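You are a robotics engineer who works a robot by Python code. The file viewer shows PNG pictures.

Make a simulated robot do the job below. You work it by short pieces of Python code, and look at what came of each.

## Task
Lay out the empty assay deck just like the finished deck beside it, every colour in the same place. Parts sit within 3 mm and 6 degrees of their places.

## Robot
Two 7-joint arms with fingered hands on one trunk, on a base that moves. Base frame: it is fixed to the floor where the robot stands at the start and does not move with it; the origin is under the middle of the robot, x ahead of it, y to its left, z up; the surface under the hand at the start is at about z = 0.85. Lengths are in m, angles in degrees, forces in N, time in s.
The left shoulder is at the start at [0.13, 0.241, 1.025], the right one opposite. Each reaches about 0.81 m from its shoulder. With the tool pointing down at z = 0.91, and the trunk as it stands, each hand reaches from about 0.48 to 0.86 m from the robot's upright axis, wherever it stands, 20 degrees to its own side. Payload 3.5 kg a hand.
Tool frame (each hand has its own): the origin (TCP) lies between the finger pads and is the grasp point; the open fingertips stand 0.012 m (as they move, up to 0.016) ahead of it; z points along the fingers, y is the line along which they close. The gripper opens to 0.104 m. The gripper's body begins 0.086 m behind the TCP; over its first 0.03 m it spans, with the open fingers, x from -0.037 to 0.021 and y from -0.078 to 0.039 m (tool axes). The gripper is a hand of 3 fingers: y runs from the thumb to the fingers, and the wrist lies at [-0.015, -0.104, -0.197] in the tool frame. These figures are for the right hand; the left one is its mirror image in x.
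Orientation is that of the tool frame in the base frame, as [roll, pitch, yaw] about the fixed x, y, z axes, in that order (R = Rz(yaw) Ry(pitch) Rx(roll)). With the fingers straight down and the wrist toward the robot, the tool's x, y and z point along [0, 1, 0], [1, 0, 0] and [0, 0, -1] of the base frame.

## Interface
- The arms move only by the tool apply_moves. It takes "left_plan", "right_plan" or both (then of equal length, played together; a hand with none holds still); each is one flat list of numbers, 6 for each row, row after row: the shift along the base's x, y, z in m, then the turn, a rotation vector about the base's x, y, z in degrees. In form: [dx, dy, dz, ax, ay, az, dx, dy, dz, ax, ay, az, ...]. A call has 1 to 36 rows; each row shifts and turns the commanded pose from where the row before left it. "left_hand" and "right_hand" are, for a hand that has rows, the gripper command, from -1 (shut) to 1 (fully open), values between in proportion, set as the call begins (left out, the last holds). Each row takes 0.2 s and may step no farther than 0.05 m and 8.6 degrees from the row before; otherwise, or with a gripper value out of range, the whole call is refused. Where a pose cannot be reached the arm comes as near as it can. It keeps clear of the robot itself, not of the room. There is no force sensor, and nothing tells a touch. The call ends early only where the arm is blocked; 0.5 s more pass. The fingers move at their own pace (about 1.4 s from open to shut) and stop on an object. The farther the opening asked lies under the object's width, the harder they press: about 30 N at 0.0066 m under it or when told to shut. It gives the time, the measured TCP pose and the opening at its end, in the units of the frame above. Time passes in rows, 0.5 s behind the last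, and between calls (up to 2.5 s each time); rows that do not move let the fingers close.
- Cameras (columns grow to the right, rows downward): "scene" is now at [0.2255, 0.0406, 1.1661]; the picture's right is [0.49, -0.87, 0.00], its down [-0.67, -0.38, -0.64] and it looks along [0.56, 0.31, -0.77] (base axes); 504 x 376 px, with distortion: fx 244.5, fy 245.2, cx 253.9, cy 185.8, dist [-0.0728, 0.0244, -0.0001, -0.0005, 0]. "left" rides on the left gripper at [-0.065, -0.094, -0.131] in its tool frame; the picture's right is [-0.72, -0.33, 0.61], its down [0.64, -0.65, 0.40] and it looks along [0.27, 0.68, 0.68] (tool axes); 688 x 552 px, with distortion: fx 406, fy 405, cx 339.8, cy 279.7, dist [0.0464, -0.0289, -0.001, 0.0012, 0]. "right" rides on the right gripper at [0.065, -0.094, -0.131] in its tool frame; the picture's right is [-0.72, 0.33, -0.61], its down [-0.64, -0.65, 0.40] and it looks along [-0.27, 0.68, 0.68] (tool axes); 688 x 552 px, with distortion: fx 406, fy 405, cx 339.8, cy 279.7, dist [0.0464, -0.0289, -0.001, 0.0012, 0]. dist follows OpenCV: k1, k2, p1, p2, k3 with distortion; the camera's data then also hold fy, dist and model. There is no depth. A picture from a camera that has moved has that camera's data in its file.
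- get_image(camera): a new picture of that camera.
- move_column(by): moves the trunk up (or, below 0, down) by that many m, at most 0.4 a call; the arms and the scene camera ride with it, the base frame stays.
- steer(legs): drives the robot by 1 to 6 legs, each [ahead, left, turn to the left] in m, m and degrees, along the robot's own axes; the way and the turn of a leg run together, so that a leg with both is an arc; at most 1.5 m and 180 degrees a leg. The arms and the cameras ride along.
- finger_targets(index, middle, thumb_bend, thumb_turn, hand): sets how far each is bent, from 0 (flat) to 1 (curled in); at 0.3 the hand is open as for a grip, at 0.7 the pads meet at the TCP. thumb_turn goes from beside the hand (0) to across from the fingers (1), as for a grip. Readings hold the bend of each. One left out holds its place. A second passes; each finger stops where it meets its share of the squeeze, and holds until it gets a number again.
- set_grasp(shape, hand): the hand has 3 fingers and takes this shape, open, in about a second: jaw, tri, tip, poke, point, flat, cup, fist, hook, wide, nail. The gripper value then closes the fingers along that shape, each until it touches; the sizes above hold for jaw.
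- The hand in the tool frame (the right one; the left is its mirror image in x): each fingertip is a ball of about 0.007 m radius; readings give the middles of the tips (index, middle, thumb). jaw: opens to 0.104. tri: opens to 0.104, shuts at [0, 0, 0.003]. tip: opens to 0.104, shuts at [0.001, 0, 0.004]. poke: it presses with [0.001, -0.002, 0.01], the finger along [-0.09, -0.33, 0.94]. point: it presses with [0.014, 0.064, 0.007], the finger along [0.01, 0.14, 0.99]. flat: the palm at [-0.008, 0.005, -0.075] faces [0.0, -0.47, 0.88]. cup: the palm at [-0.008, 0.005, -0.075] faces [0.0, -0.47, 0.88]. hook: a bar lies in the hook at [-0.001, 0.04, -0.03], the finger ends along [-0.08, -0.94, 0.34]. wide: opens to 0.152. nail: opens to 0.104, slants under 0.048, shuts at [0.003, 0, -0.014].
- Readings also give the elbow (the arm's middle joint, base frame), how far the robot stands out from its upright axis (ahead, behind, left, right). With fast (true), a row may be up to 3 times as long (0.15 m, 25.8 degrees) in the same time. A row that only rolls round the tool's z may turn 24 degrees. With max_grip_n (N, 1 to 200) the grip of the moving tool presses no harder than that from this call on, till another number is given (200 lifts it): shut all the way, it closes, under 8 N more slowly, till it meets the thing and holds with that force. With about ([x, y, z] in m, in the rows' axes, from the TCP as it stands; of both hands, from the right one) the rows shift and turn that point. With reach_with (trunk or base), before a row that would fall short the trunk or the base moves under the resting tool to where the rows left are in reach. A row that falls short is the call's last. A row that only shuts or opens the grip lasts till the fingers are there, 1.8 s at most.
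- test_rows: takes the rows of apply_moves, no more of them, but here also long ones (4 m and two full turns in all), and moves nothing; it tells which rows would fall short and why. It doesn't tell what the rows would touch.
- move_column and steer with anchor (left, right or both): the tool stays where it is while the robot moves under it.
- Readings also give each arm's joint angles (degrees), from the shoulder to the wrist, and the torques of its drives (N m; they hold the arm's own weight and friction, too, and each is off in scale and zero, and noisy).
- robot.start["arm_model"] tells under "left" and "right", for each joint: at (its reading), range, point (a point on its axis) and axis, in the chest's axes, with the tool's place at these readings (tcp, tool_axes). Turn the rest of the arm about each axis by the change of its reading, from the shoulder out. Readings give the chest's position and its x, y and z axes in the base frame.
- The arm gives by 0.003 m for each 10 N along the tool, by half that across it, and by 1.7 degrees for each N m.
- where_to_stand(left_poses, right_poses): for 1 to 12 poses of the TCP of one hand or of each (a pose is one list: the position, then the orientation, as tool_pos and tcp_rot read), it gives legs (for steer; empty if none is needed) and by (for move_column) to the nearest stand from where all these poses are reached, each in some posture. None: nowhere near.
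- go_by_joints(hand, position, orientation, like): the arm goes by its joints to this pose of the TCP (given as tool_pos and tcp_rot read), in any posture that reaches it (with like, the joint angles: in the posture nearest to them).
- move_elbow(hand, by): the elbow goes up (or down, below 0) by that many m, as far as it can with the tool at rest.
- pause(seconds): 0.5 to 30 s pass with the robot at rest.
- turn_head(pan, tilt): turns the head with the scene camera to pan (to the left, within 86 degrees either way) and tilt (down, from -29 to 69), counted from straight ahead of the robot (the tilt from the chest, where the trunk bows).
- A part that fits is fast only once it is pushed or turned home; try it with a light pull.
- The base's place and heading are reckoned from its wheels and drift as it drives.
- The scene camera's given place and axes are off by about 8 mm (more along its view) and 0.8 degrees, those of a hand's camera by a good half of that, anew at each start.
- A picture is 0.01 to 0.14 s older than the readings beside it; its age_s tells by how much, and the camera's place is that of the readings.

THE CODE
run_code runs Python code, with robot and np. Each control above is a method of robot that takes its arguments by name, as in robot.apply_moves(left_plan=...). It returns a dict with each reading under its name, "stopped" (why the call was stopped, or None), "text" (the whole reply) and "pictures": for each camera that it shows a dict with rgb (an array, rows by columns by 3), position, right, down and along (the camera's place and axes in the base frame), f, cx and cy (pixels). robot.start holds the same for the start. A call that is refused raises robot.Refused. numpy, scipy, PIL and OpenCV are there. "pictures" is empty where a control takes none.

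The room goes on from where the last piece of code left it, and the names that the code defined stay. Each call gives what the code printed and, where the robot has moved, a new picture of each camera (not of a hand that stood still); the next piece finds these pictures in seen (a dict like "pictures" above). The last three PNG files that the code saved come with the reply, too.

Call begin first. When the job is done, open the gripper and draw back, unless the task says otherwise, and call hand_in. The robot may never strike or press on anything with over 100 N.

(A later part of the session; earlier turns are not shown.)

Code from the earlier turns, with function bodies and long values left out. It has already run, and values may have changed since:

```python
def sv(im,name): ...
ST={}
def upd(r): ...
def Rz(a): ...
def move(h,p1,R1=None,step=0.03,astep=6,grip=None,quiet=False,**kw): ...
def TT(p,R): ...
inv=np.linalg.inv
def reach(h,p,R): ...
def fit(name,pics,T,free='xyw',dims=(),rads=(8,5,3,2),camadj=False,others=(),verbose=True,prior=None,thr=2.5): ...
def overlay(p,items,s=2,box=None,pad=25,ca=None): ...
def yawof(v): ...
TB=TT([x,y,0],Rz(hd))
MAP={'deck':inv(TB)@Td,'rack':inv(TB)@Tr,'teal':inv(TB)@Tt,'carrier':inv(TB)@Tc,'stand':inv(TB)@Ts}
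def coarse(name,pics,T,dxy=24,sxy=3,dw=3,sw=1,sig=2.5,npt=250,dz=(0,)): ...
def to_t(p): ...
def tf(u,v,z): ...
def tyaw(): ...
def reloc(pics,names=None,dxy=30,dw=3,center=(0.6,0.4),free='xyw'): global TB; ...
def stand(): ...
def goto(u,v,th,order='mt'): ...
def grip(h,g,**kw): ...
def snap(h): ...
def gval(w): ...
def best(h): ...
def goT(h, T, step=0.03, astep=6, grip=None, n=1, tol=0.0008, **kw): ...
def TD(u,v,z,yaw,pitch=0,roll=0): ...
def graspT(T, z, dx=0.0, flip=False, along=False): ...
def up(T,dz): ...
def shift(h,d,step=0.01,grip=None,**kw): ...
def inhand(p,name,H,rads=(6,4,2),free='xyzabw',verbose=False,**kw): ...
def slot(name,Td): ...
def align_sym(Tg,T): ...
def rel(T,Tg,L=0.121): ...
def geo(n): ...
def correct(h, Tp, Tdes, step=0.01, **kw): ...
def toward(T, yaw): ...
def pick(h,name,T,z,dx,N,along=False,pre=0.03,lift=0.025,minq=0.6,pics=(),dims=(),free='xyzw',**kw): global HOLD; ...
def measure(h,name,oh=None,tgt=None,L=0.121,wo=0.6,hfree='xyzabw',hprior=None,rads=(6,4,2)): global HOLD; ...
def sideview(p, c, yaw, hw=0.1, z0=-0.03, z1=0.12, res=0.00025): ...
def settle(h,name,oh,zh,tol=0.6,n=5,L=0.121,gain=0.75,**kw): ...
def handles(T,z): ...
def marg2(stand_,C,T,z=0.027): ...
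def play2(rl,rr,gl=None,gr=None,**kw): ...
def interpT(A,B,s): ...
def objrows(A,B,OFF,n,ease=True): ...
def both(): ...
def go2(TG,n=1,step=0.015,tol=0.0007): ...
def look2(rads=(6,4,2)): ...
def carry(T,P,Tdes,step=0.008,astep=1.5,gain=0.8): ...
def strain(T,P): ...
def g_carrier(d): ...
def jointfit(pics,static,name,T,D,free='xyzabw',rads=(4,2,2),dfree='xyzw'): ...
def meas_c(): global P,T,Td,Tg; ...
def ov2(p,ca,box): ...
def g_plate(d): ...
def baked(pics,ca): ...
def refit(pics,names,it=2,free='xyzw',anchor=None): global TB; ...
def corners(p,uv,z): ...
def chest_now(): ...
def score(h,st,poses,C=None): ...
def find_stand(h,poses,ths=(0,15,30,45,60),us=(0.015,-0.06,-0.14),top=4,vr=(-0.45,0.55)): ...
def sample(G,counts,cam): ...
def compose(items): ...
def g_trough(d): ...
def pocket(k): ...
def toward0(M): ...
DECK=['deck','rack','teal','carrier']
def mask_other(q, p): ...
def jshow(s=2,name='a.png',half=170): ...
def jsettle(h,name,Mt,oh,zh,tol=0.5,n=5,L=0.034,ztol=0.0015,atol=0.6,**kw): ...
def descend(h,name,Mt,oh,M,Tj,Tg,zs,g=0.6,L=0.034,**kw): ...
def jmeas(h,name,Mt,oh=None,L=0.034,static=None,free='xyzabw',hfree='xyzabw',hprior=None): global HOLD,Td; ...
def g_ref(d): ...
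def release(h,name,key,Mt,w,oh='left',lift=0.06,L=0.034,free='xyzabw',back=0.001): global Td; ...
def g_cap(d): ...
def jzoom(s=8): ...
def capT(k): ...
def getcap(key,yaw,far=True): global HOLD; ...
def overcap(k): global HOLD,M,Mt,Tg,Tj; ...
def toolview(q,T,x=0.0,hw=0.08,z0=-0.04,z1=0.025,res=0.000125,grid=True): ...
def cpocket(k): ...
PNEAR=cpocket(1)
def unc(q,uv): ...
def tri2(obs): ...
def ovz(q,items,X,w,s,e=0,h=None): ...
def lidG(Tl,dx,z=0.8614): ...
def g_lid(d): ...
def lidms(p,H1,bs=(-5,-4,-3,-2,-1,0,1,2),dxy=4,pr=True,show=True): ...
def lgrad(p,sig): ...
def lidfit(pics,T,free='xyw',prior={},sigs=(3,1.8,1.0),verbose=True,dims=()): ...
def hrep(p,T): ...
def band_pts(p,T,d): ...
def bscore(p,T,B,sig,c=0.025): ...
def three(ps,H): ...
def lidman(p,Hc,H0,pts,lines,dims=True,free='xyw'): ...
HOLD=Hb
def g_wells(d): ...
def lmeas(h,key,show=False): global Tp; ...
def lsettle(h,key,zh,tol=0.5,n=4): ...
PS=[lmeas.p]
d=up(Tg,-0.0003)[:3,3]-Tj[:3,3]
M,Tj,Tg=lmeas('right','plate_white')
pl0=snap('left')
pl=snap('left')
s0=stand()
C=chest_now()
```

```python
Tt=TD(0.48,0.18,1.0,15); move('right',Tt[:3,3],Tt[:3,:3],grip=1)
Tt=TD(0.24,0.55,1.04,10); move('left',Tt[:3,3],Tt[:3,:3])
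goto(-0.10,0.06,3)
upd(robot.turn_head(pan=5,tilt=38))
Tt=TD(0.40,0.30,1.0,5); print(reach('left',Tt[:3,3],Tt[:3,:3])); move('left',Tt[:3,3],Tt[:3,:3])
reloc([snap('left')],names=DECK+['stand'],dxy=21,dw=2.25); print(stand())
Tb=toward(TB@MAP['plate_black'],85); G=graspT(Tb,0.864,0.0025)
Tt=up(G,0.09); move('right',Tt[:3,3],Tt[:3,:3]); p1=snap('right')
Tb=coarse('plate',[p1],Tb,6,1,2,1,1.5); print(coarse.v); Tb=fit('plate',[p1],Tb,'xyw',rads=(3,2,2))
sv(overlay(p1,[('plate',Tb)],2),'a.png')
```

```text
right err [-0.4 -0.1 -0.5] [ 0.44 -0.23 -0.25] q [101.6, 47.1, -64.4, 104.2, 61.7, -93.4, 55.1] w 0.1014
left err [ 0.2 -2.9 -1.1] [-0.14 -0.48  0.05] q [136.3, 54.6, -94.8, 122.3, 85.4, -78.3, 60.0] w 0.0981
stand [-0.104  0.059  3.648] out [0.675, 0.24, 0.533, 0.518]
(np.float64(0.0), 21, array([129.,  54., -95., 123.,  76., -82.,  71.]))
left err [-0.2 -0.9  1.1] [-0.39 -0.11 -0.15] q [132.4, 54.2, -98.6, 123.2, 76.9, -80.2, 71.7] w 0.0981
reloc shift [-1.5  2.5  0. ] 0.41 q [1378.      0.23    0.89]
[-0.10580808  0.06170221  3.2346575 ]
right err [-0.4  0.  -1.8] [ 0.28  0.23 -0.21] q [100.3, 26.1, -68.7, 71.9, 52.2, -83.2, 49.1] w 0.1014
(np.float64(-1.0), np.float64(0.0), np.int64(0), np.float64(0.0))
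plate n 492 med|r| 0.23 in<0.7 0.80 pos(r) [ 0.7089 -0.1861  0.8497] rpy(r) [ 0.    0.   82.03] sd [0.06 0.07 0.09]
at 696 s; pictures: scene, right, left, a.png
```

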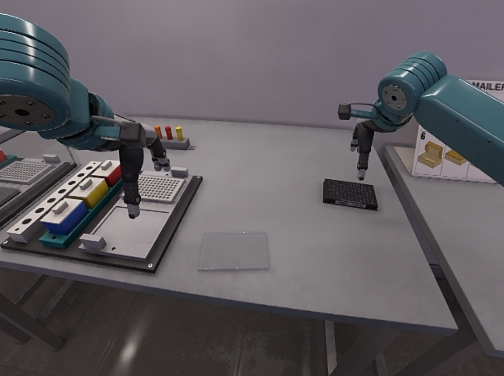

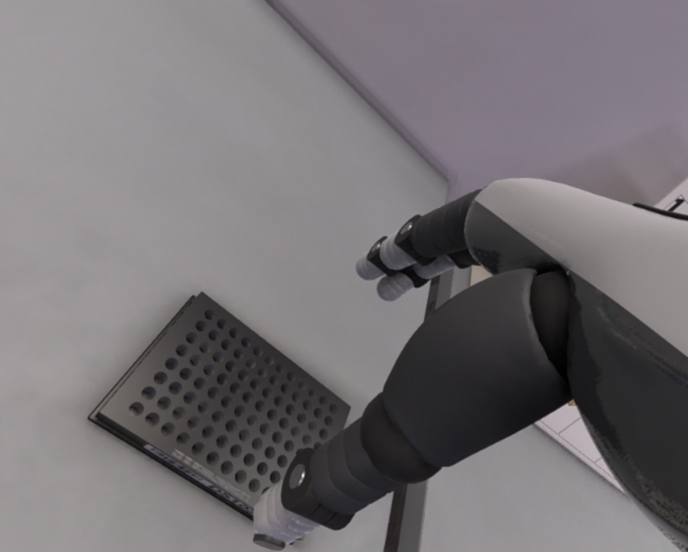

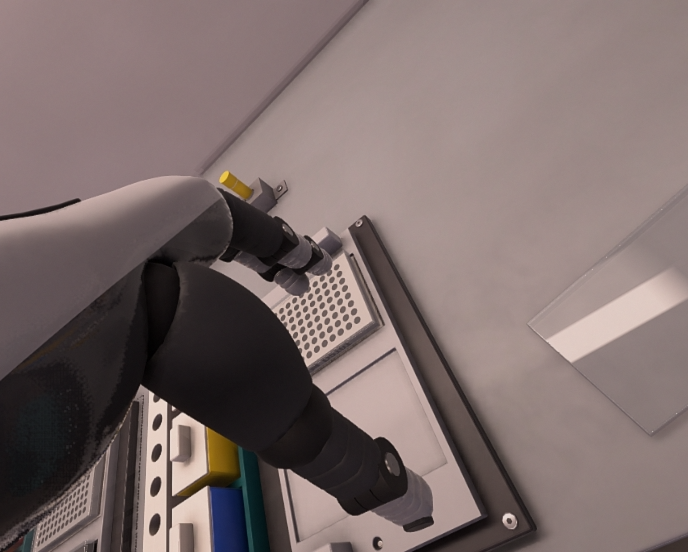

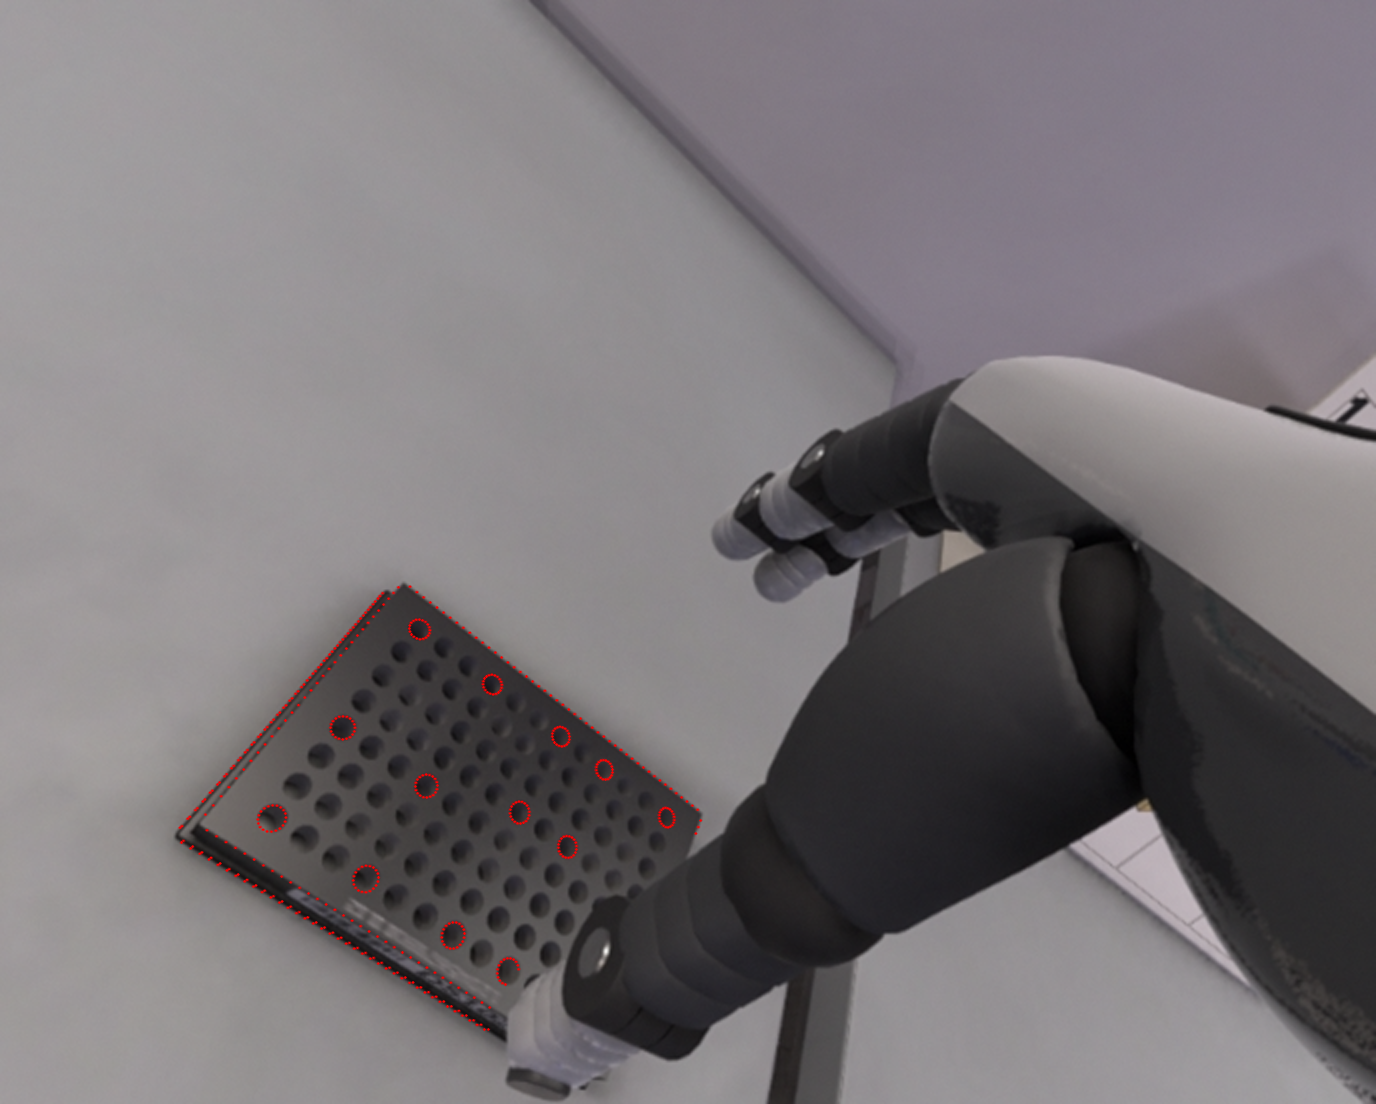

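```python
MAP.pop('plate_black',None)
pp=pick('right','plate',Tb,0.8497+0.0140,0.0025,10,pics=[p1],pre=0.03,lift=0.02)
print(pp is not None,ST['right_fingertips'])
if pp is not None and abs(HOLD[2,3]-0.014)<0.002:
    Tq2=TD(0.47,-0.015,0.8497,0)@np.eye(4); Tq2=TT(tf(0.47,-0.015,0.8497),Rz(tyaw()+190))
    G=Tq2@inv(HOLD); Tt=up(G,0.025)
    p=goT('right',Tt,step=0.015,astep=4); HOLD=inhand(p,'plate',HOLD,rads=(4,2))
    p=goT('right',up(Tq2,0.005)@inv(HOLD),step=0.008)
    p=goT('right',up(Tq2,0.0)@inv(HOLD),step=0.002); print((p['T']@HOLD)[2,3])
    sv(overlay(p,[('plate',p['T']@HOLD)],2),'a.png')
```

```text
right at [ 0.6128 -0.0815  0.8939] err [0.1 0.1 0.2] [-0.31 -0.05 -0.11] q [ 95  27 -72  74  49 -78  52] w 0.1014
plate n 892 med|r| 0.24 in<0.7 0.83 pos(r) [ 0.7088 -0.1863  0.8498] rpy(r) [ 0.    0.   82.07] sd [0.37 0.37 0.39 0.08]
right at [ 0.6124 -0.0805  0.8724] err [-0.4  1.3  0.7] [0.24 0.15 0.45] q [ 92  28 -72  74  48 -76  53] w 0.1014
right at [ 0.6124 -0.0826  0.8644] err [ 0.  -0.7  0.7] [-0.22 -0.05 -0.11] q [ 92  28 -72  74  46 -75  53] w 0.1014
plate n 358 med|r| 0.24 in<0.7 0.77 pos(r) [ 0.7091 -0.1868  0.8498] rpy(r) [ 0.    0.   82.16] sd [0.06 0.06 0.08]
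in tool [-2.1  0.5 14.5]
0.0765 [[0.0058, 0.0436, 0.0038], [-0.0112, 0.0428, 0.004], [0.0001, -0.0515, 0.0031]]
 in hand [-2.4 -0.8 14.5] tilt [ 0.03  0.22 -0.29] q [273.     0.45   0.59]
 in hand [-2.7 -2.1 14.3] tilt [ 0.59 -0.47 -0.29] q [334.     0.26   0.8 ]
True [[0.0066, 0.0425, 0.0044], [-0.0112, 0.0428, 0.004], [-0.0002, -0.0477, 0.0028]]
right at [ 0.4655 -0.0159  0.8901] err [-1.1 -2.7  1. ] [-0.06  0.02 -0.16] q [ 89  31 -63  78 103 -82 -52] w 0.076
 in hand [-2.7 -2.2 14.3] tilt [ 0.85 -0.27 -0.29] q [353.     0.29   0.76]
right at [ 0.4679 -0.0133  0.8682] err [ 0.8  0.3 -0.8] [-0.42  0.15  0.32] q [ 87  30 -64  77 102 -81 -54] w 0.076
right at [ 0.4669 -0.0134  0.8646] err [-0.3 -0.   0.6] [ 0.3  -0.22 -0.21] q [ 86  31 -64  78 102 -80 -54] w 0.0757
0.8503002221865995
at 710 s; pictures: scene, right, a.png
```

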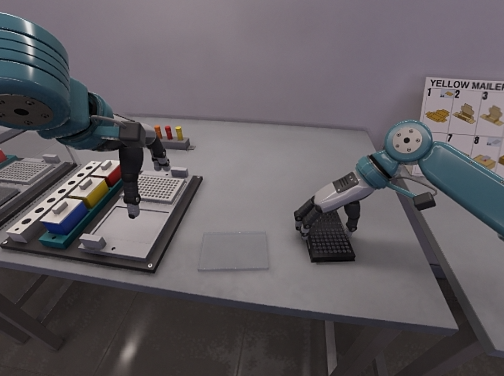

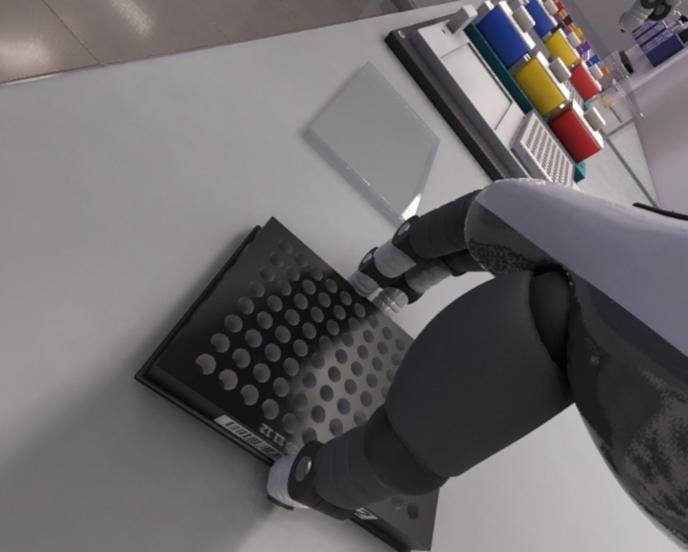

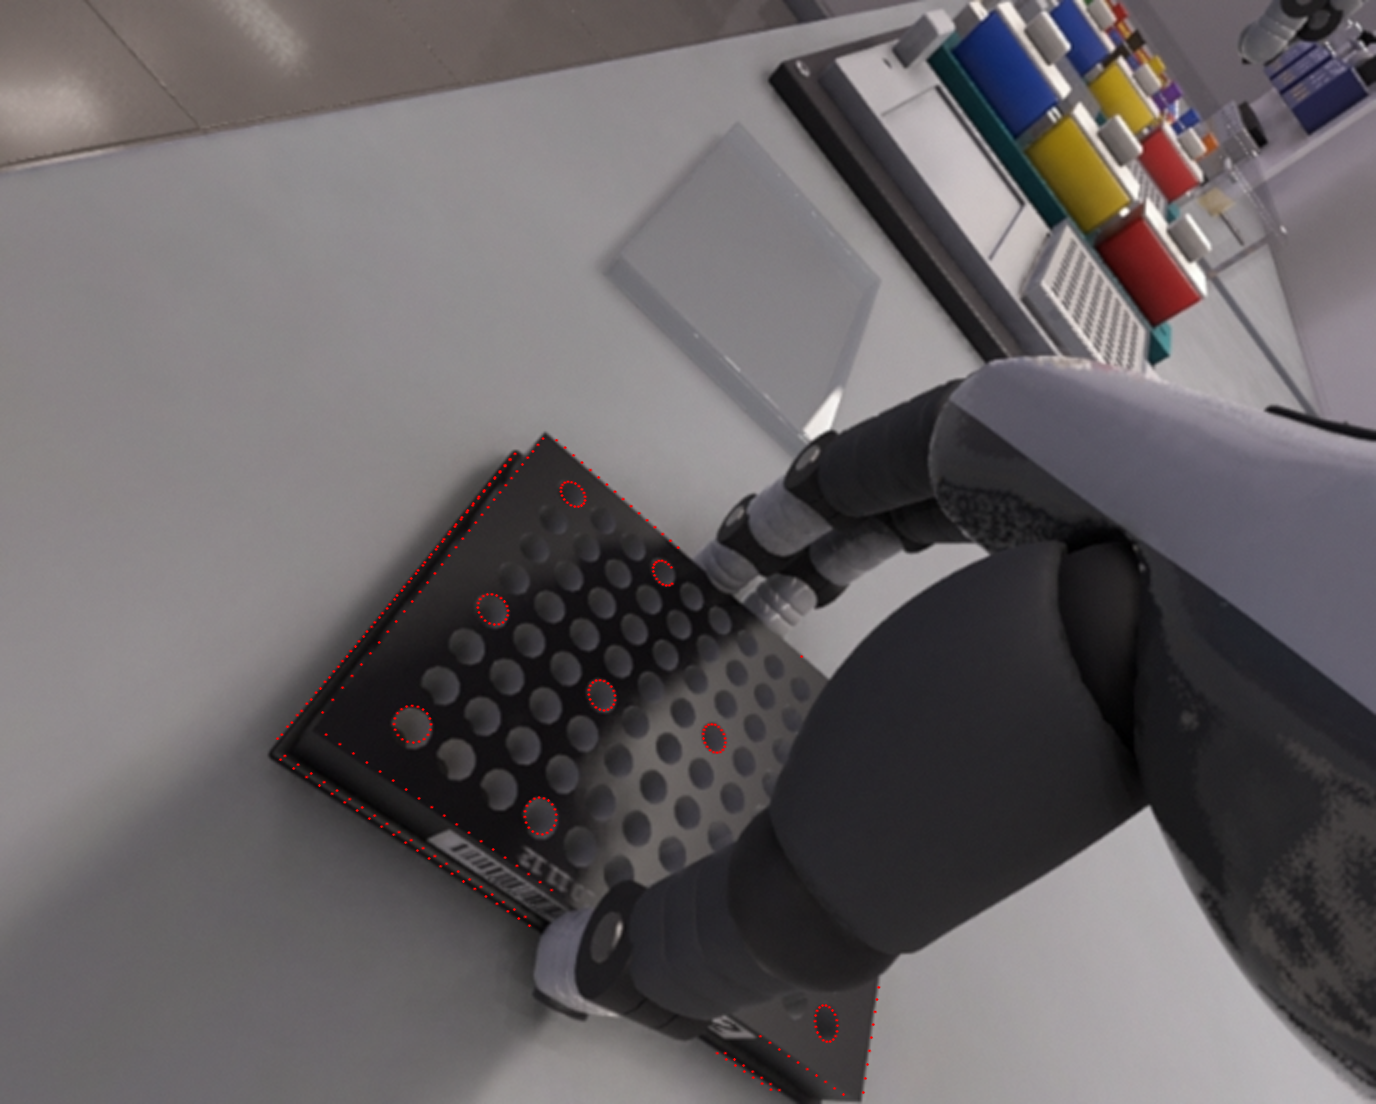

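```python
grip('right',gval(0.098)); shift('right',[0,0,0.07],0.012)
p=snap('right'); Tb=fit('plate',[p],Tq2,'xyw',rads=(4,2,2))
Tt=TD(0.42,-0.27,1.0,45); print(reach('right',Tt[:3,3],Tt[:3,:3])); move('right',Tt[:3,3],Tt[:3,:3])
Tb=toward(Tb,10); G=graspT(Tb,0.864,-0.0025); print(yawof(G[:3,1])-tyaw())
Tt=up(G,0.09); print(reach('left',Tt[:3,3],Tt[:3,:3])); move('left',Tt[:3,3],Tt[:3,:3],grip=1); p1=snap('left')
Tb2=fit('plate',[p1],Tb,'xyw',rads=(5,3,2,2)); print((Tb2-Tb)[:3,3]*1000)
sv(overlay(p1,[('plate',Tb2)],2),'a.png')
```

```text
plate n 479 med|r| 0.25 in<0.7 0.87 pos(r) [ 0.5697 -0.108   0.8497] rpy(r) [   0.      0.   -172.79] sd [0.06 0.06 0.09]
(np.float64(0.0), 37, array([ 94.,  77., -55., 104., 103., -78., -14.]))
right err [-1.5 -0.4 -0.3] [0.31 0.28 0.03] q [90.5, 77.1, -51.4, 103.8, 103.0, -79.4, -14.0] w 0.0965
-79.55440043568944
(np.float64(0.0), 25, array([111.,   2., -86.,  63., 108., -63., -25.]))
left err [ 1.3  1.9 -1.3] [ 0.13 -0.06  0.29] q [110.2, 2.5, -84.6, 63.1, 106.9, -63.4, -23.8] w 0.0981
plate n 500 med|r| 0.33 in<0.7 0.75 pos(r) [ 0.5714 -0.1087  0.8497] rpy(r) [0.   0.   7.34] sd [0.07 0.07 0.1 ]
[ 1.84363399 -0.22790633  0.        ]
at 719 s; pictures: scene, right, left, a.png
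```

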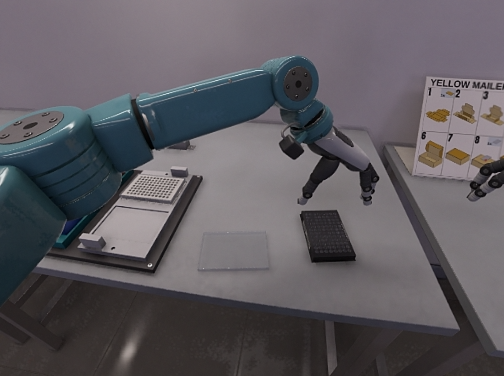

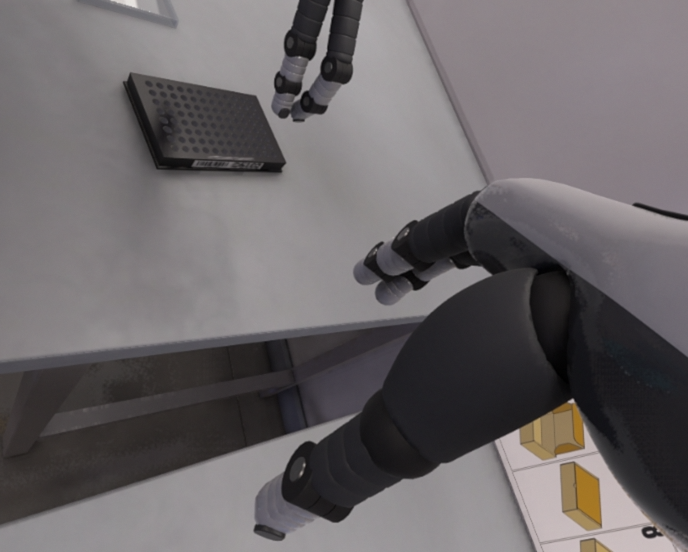

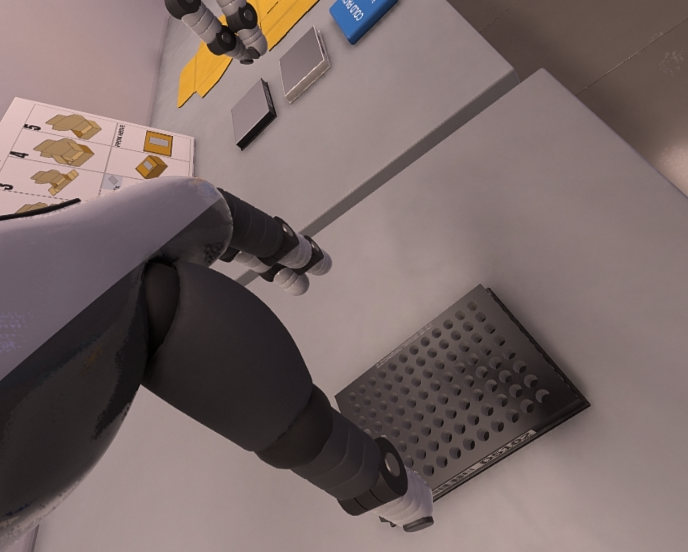

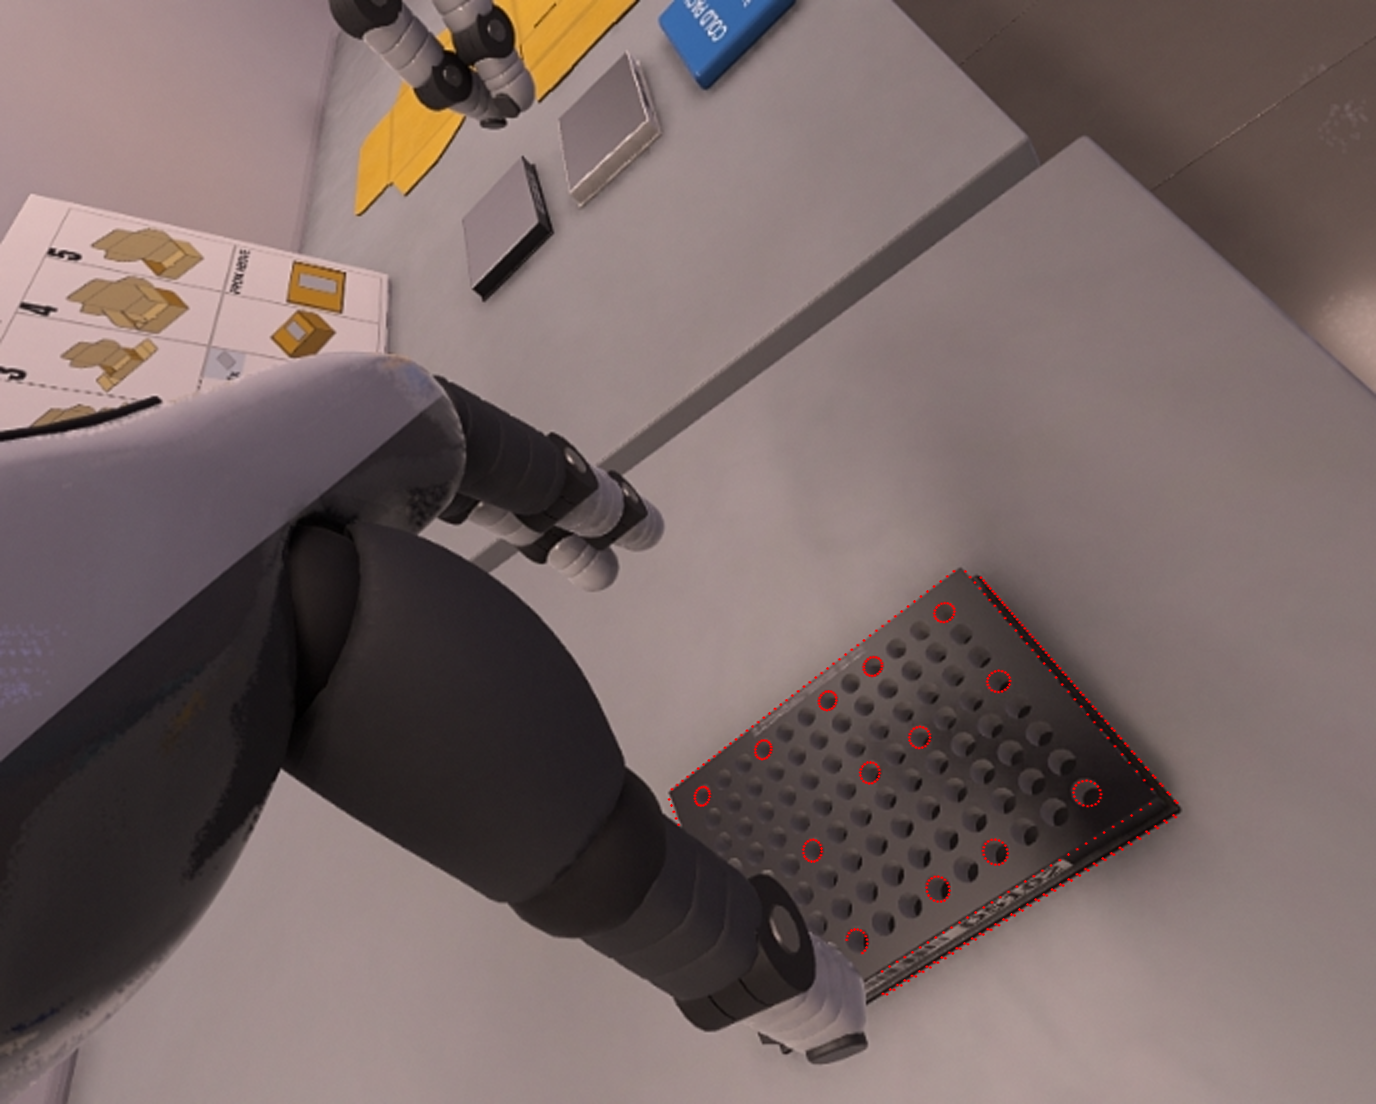

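```python
pp=pick('left','plate',Tb2,0.8497+0.0140,-0.0025,10,pics=[p1],pre=0.03,lift=0.02,minq=0.55)
print(pp is not None,ST['left_fingertips'])
```

```text
left at [ 0.4674 -0.0142  0.8947] err [-1.2  0.6  1. ] [ 0.16 -0.09  0.26] q [104   3 -88  65 104 -58 -25] w 0.0981
plate n 922 med|r| 0.36 in<0.7 0.77 pos(r) [ 0.5713 -0.1089  0.8495] rpy(r) [0.  0.  7.3] sd [0.37 0.38 0.4  0.09]
left at [ 0.4677 -0.0161  0.8704] err [-0.3 -1.  -1.3] [ 0.1  -0.04 -0.19] q [102   3 -88  64 102 -56 -26] w 0.0981
left at [ 0.4688 -0.0146  0.864 ] err [0.4 0.8 0.3] [ 0.14 -0.07 -0.16] q [101   3 -88  64 102 -56 -27] w 0.0981
plate n 404 med|r| 0.37 in<0.7 0.80 pos(r) [ 0.5706 -0.1095  0.8495] rpy(r) [0.   0.   7.25] sd [0.05 0.07 0.09]
in tool [ 1.1  1.1 14.4]
0.0773 [[-0.0058, 0.0472, 0.004], [0.0116, 0.0488, 0.0037], [-0.0002, -0.043, 0.0024]]
 in hand [ 1.4  3.4 14.4] tilt [-0.11 -0.11  0.04] q [380.     0.33   0.82]
 in hand [ 1.5  3.5 14.9] tilt [0.02 0.15 0.02] q [378.     0.22   0.88]
True [[-0.0058, 0.0472, 0.004], [0.0111, 0.048, 0.0041], [-0.0002, -0.043, 0.0024]]
at 725 s; pictures: scene, left, a.png
```

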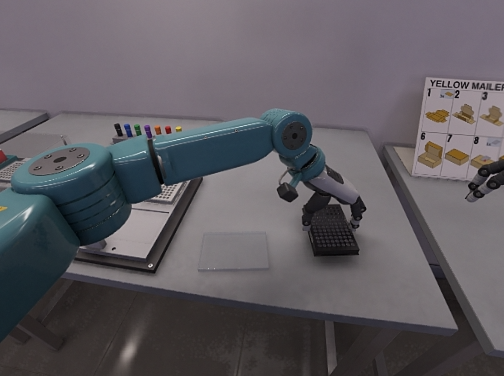

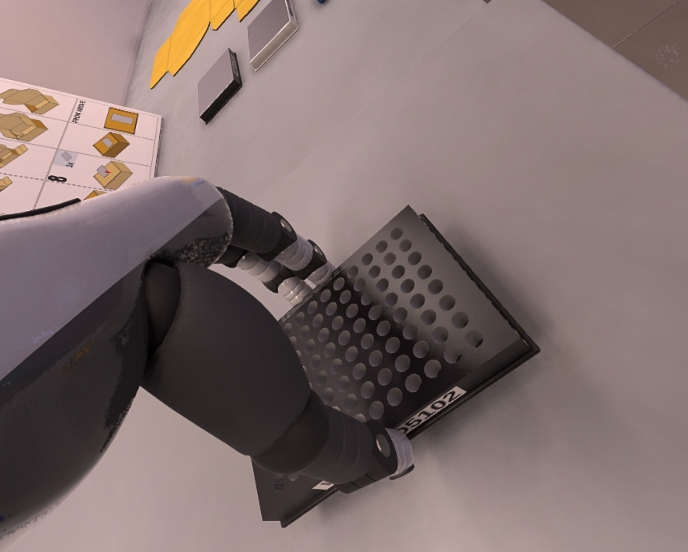

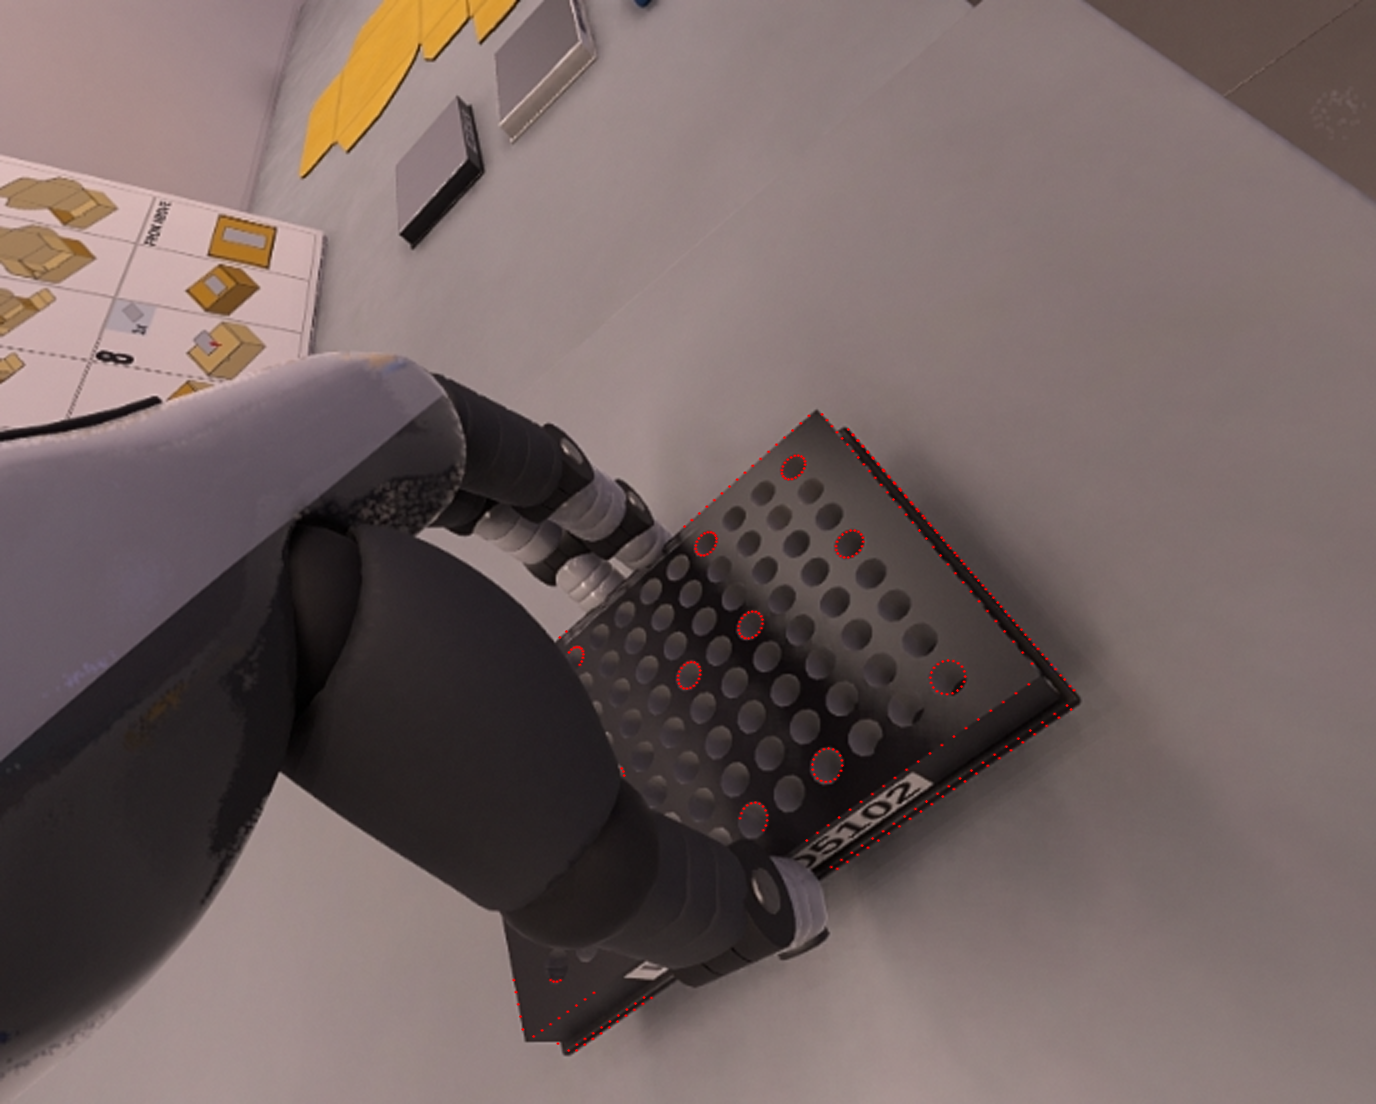

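```python
Mt=PNEAR; Td=TB@MAP['deck']
shift('left',[0,0,0.055],0.015)
G=up(align_sym(Td@Mt,TD(0,0,0,0)@HOLD),0.055)@inv(HOLD); print(reach('left',G[:3,3],G[:3,:3]))
Tt=TD(0.46,0.2,0.94,-35); move('left',Tt[:3,3],Tt[:3,:3],step=0.02,astep=4)
p2=goT('left',G,step=0.02,astep=4); HOLD=inhand(p2,'plate',HOLD,rads=(4,2))
Tt=TD(0.40,0.17,0.96,62); print(reach('right',Tt[:3,3],Tt[:3,:3])); move('right',Tt[:3,3],Tt[:3,:3])
M,Tj,Tg=jsettle('left','plate',Mt,'right',0.032,n=2,tol=1.2,ztol=0.003,L=0.064)
M,Tj,Tg=jsettle('left','plate',Mt,'right',0.008,n=4,tol=0.7,L=0.064,atol=0.4)
print(to_t(Tj[:3,3])); jshow()
```

```text
(np.float64(0.0), 24, array([118.,  69., -95., 120.,  70., -70.,  51.]))
left err [-0.6 -0.7 -2.9] [0.07 0.41 0.23] q [117.4, 41.0, -96.9, 105.2, 82.3, -56.7, 31.1] w 0.0773
left at [0.4203 0.3869 0.9411] err [1.7 2.1 1. ] [ 0.06 -0.27  0.12] q [121  69 -99 119  70 -68  52] w 0.0773
 in hand [ 2.1  3.2 14.7] tilt [0.35 0.11 0.2 ] q [371.     0.27   0.87]
(np.float64(0.0), 36, array([104.,  13., -76.,  96.,  77., -70.,  25.]))
right err [ 0.5 -0.8 -0.5] [-0.03 -0.1  -0.27] q [100.0, 12.3, -72.1, 96.1, 72.9, -73.5, 24.2] w 0.0965
 in hand [ 1.6  3.2 14.7] tilt [ 0.25 -0.04 -0.44] q [379.     0.29   0.85]
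[3402.      0.26    0.8 ] rel mid [ 1.58 -1.18 58.71] ends [ 1.58 -0.62 58.6 ] [ 1.58 -1.74 58.81] rpy [-0.15  0.1   0.5 ]
 in hand [ 2.1  3.3 14.7] tilt [0.29 0.11 0.09] q [379.     0.27   0.84]
[3318.      0.32    0.79] rel mid [-0.2   0.08 31.34] ends [-0.2  -0.56 31.38] [-0.2   0.72 31.3 ] rpy [ 0.12 -0.04 -0.57]
 in hand [ 2.1  3.3 14.7] tilt [0.29 0.11 0.14] q [374.     0.26   0.85]
[3406.      0.27    0.81] rel mid [-0.21  0.48 31.42] ends [-0.21 -0.17 31.47] [-0.2   1.13 31.37] rpy [ 0.03 -0.04 -0.58]
 in hand [ 1.9  3.2 14.7] tilt [ 0.29  0.04 -0.  ] q [379.     0.33   0.87]
[3312.      0.28    0.81] rel mid [-1.04  0.45  8.49] ends [-1.04  0.62  8.51] [-1.04  0.27  8.46] rpy [ 0.08 -0.02  0.15]
 in hand [ 1.9  3.2 14.7] tilt [ 0.28  0.1  -0.08] q [376.     0.26   0.89]
[3307.      0.27    0.8 ] rel mid [ 0.25 -0.31  8.  ] ends [ 0.25 -0.13  8.07] [ 0.26 -0.49  7.93] rpy [ 0.04 -0.06  0.16]
[0.42204665 0.38692103 0.87699893]
at 739 s; pictures: scene, right, left, a.png
```

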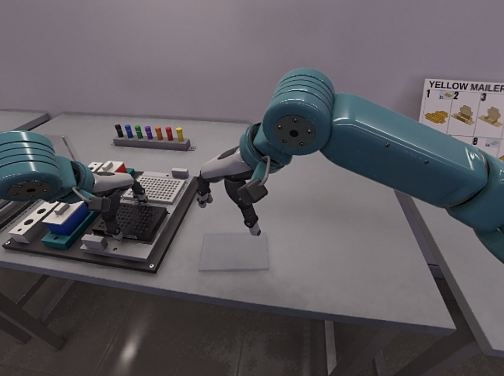

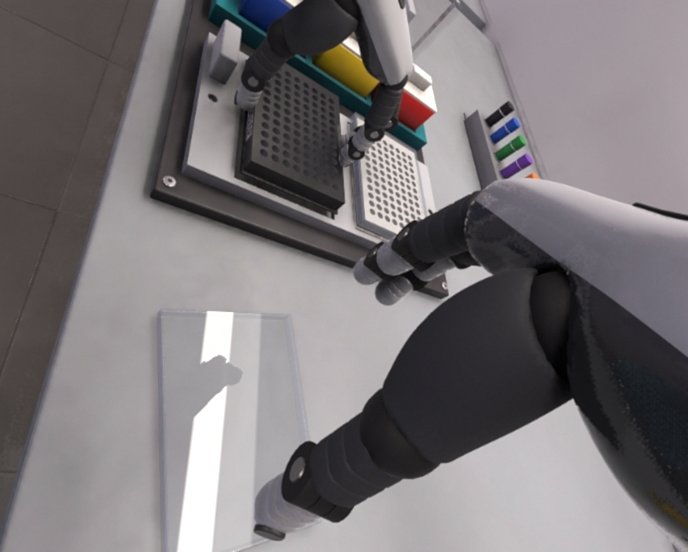

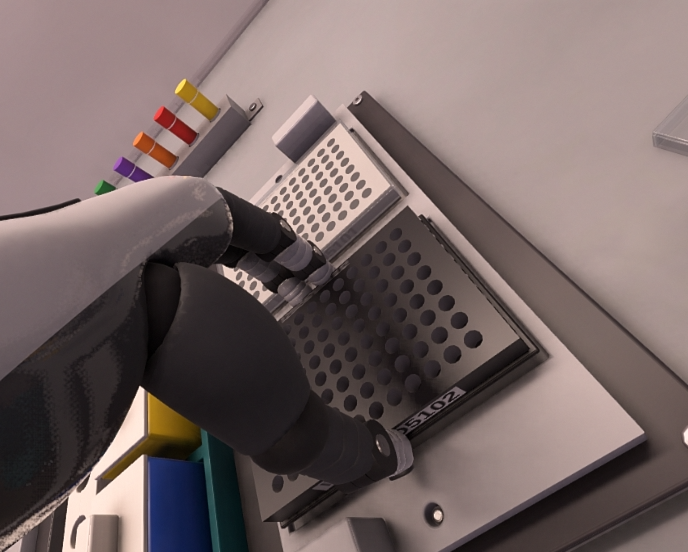

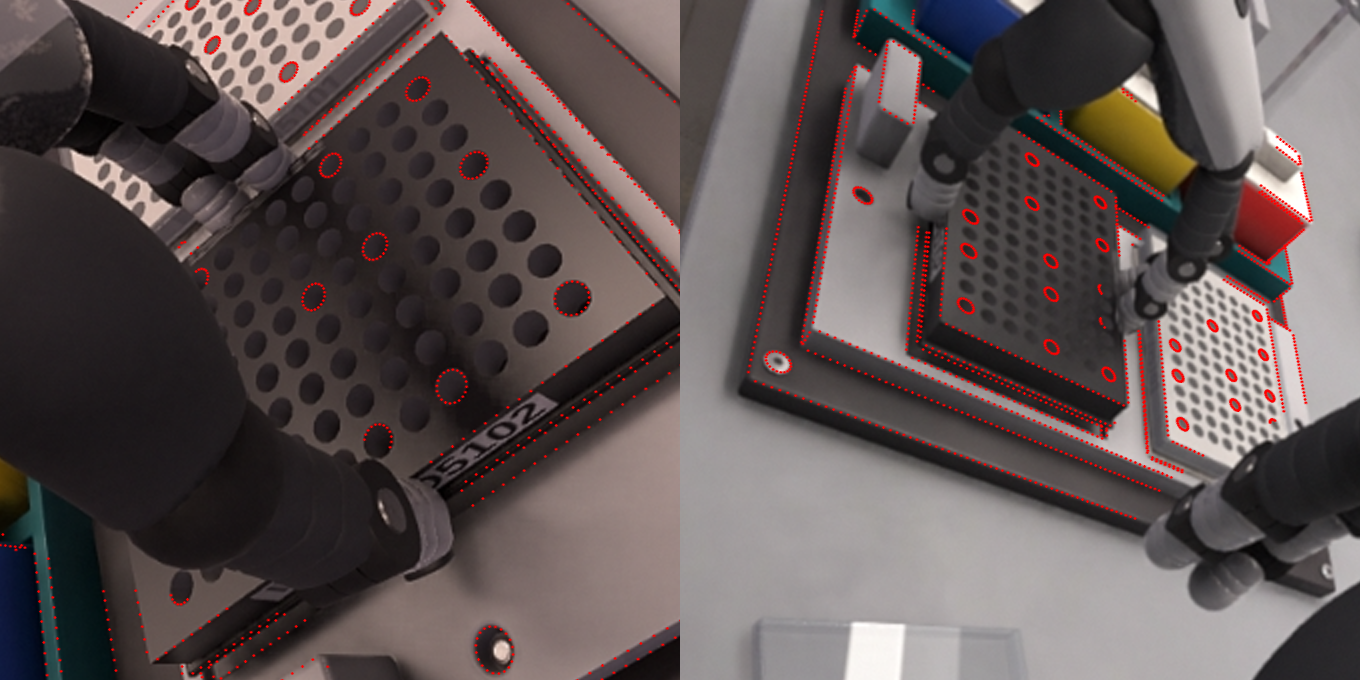

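```python
M,Tj,Tg,ok=descend('left','plate',Mt,'right',M,Tj,Tg,[0.0045,0.0007],L=0.064)
print(ok,ST['left_fingertips'])
if ok and M[2,3]<0.0022 and np.abs(M[:2,3]).max()<0.0013:
    release('left','plate','plate_black',Mt,0.091,oh='right',back=0,lift=0.05,L=0.064)
jzoom(4)
```

```text
in hand [ 1.9  3.2 14.7] tilt [ 0.28  0.09 -0.09] q [373.     0.26   0.9 ]
[3277.      0.26    0.82] rel mid [0.25 0.41 4.63] ends [0.25 0.59 4.73] [0.25 0.23 4.54] rpy [-0.04 -0.08  0.16]
 in hand [ 2.   3.1 14.6] tilt [0.33 0.2  0.01] q [345.     0.31   0.89]
[3278.      0.39    0.68] rel mid [0.72 0.11 1.08] ends [0.72 0.15 1.39] [0.72 0.07 0.78] rpy [-0.3  -0.27  0.04]
True [[-0.0058, 0.0472, 0.004], [0.0111, 0.048, 0.0041], [-0.0006, -0.0425, 0.0041]]
released [3946.      0.31    0.77] rel mid [1.93 0.47 0.06] ends [1.9  1.63 1.94] [ 1.97 -0.69 -1.81] rpy [ 0.27 -1.68  1.04]
at 743 s; pictures: scene, left, a.png, b.png
```

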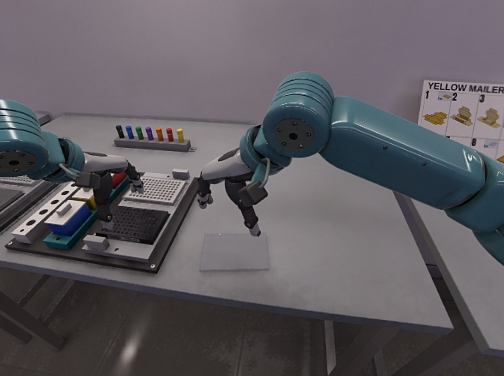

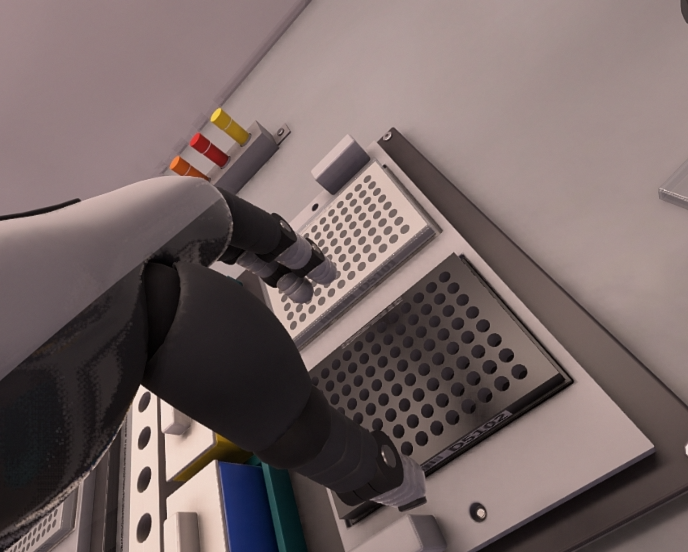

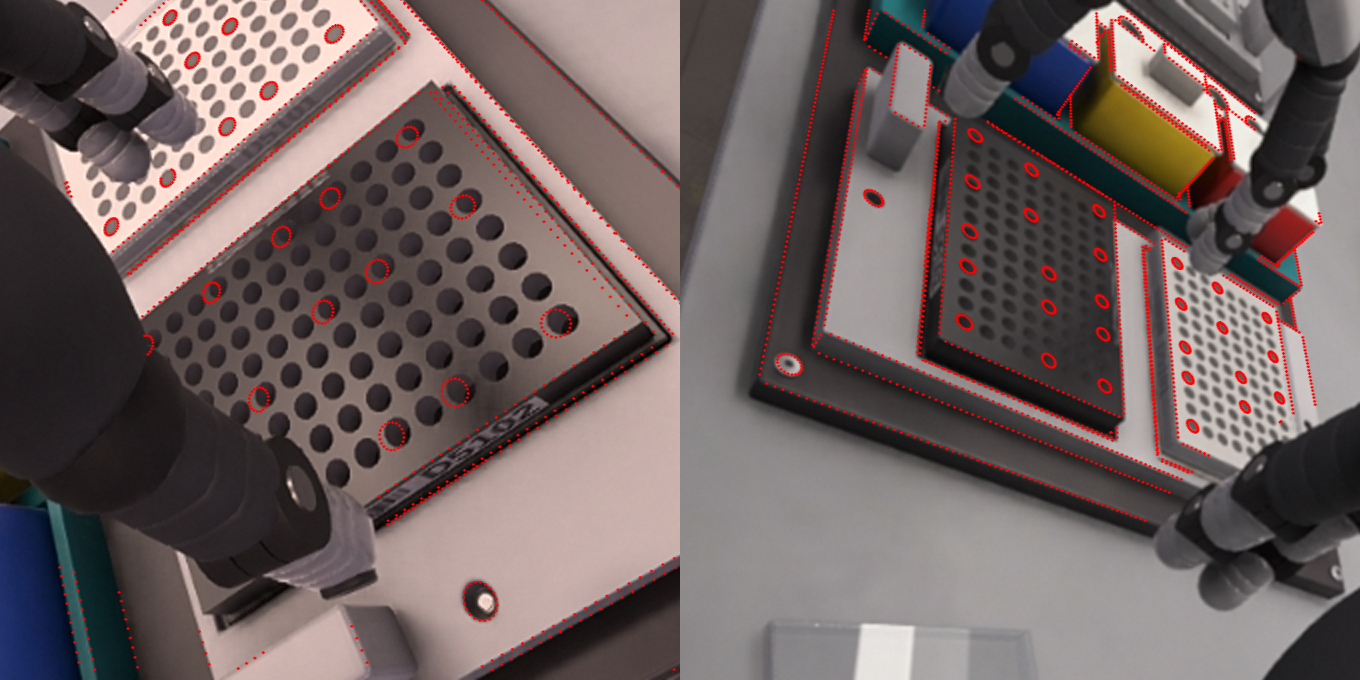

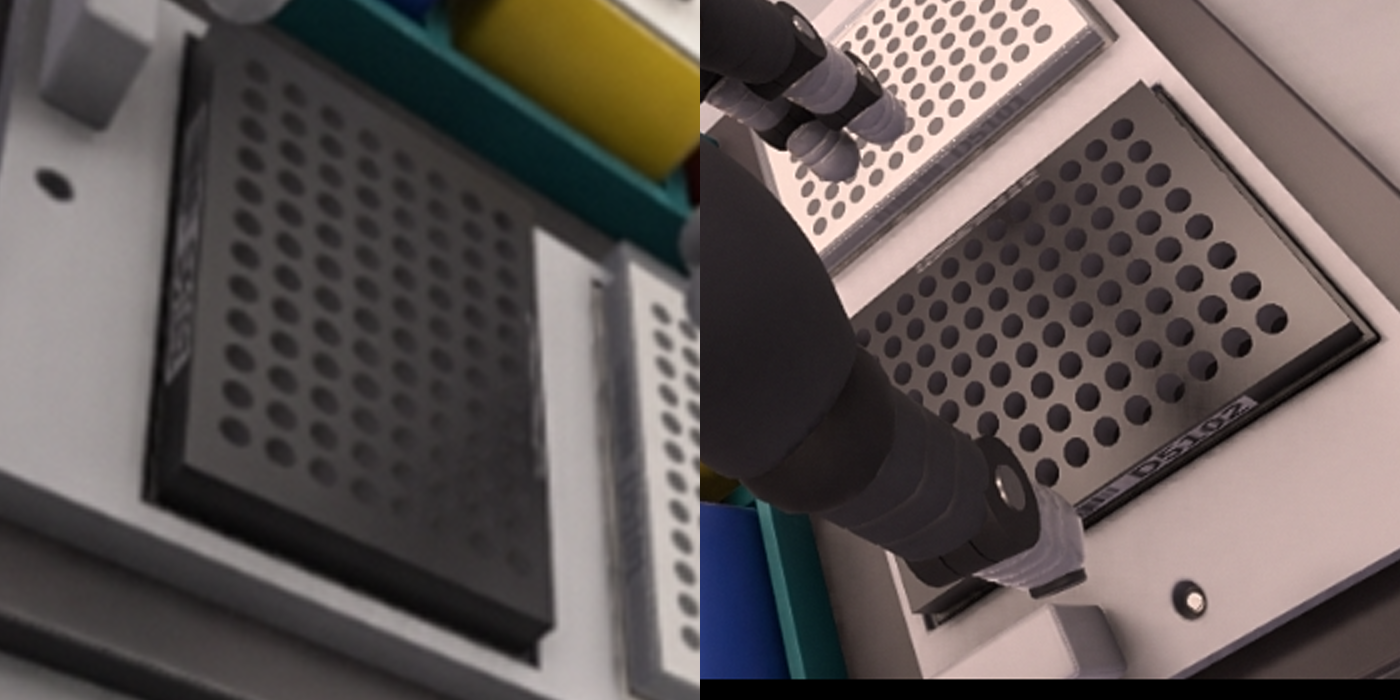

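```python
DECK.remove('plate_black'); MAP.pop('plate_black')
pics=jmeas.pics
Tj,Td=jointfit(pics,DECK,'plate',Td@Mt,Td,free='xyw',rads=(6,4,2)); rel(Tj,Td@Mt,0.064)
Tj,Td=jointfit(pics,DECK,'plate',Tj,Td,free='xyzabw',rads=(3,2,2)); print(np.round(fit.q,2),end=''); rel(Tj,Td@Mt,0.064)
jmeas.Tj=Tj; jshow()
N=MAP['deck']@inv(Td)@Tj; MAP['plate_black']=TT(N[:3,3],Rz(yawof(N[:3,0]))); DECK.append('plate_black'); print(N[:3,3], (Td-TB@MAP['deck'])[:3,3])
```

```text
rel mid [ 0.35 -0.34  0.  ] ends [ 0.34 -0.09  0.  ] [ 0.35 -0.59  0.  ] rpy [0.   0.   0.22]
[4214.      0.27    0.8 ] rel mid [ 0.37 -0.37  0.03] ends [ 0.36 -0.09  0.11] [ 0.37 -0.65 -0.05] rpy [-0.18 -0.07  0.25]
[0.42139086 0.38627678 0.87020973] [ 0.00057472  0.00000772 -0.0015261 ]
at 743 s; pictures: a.png
```

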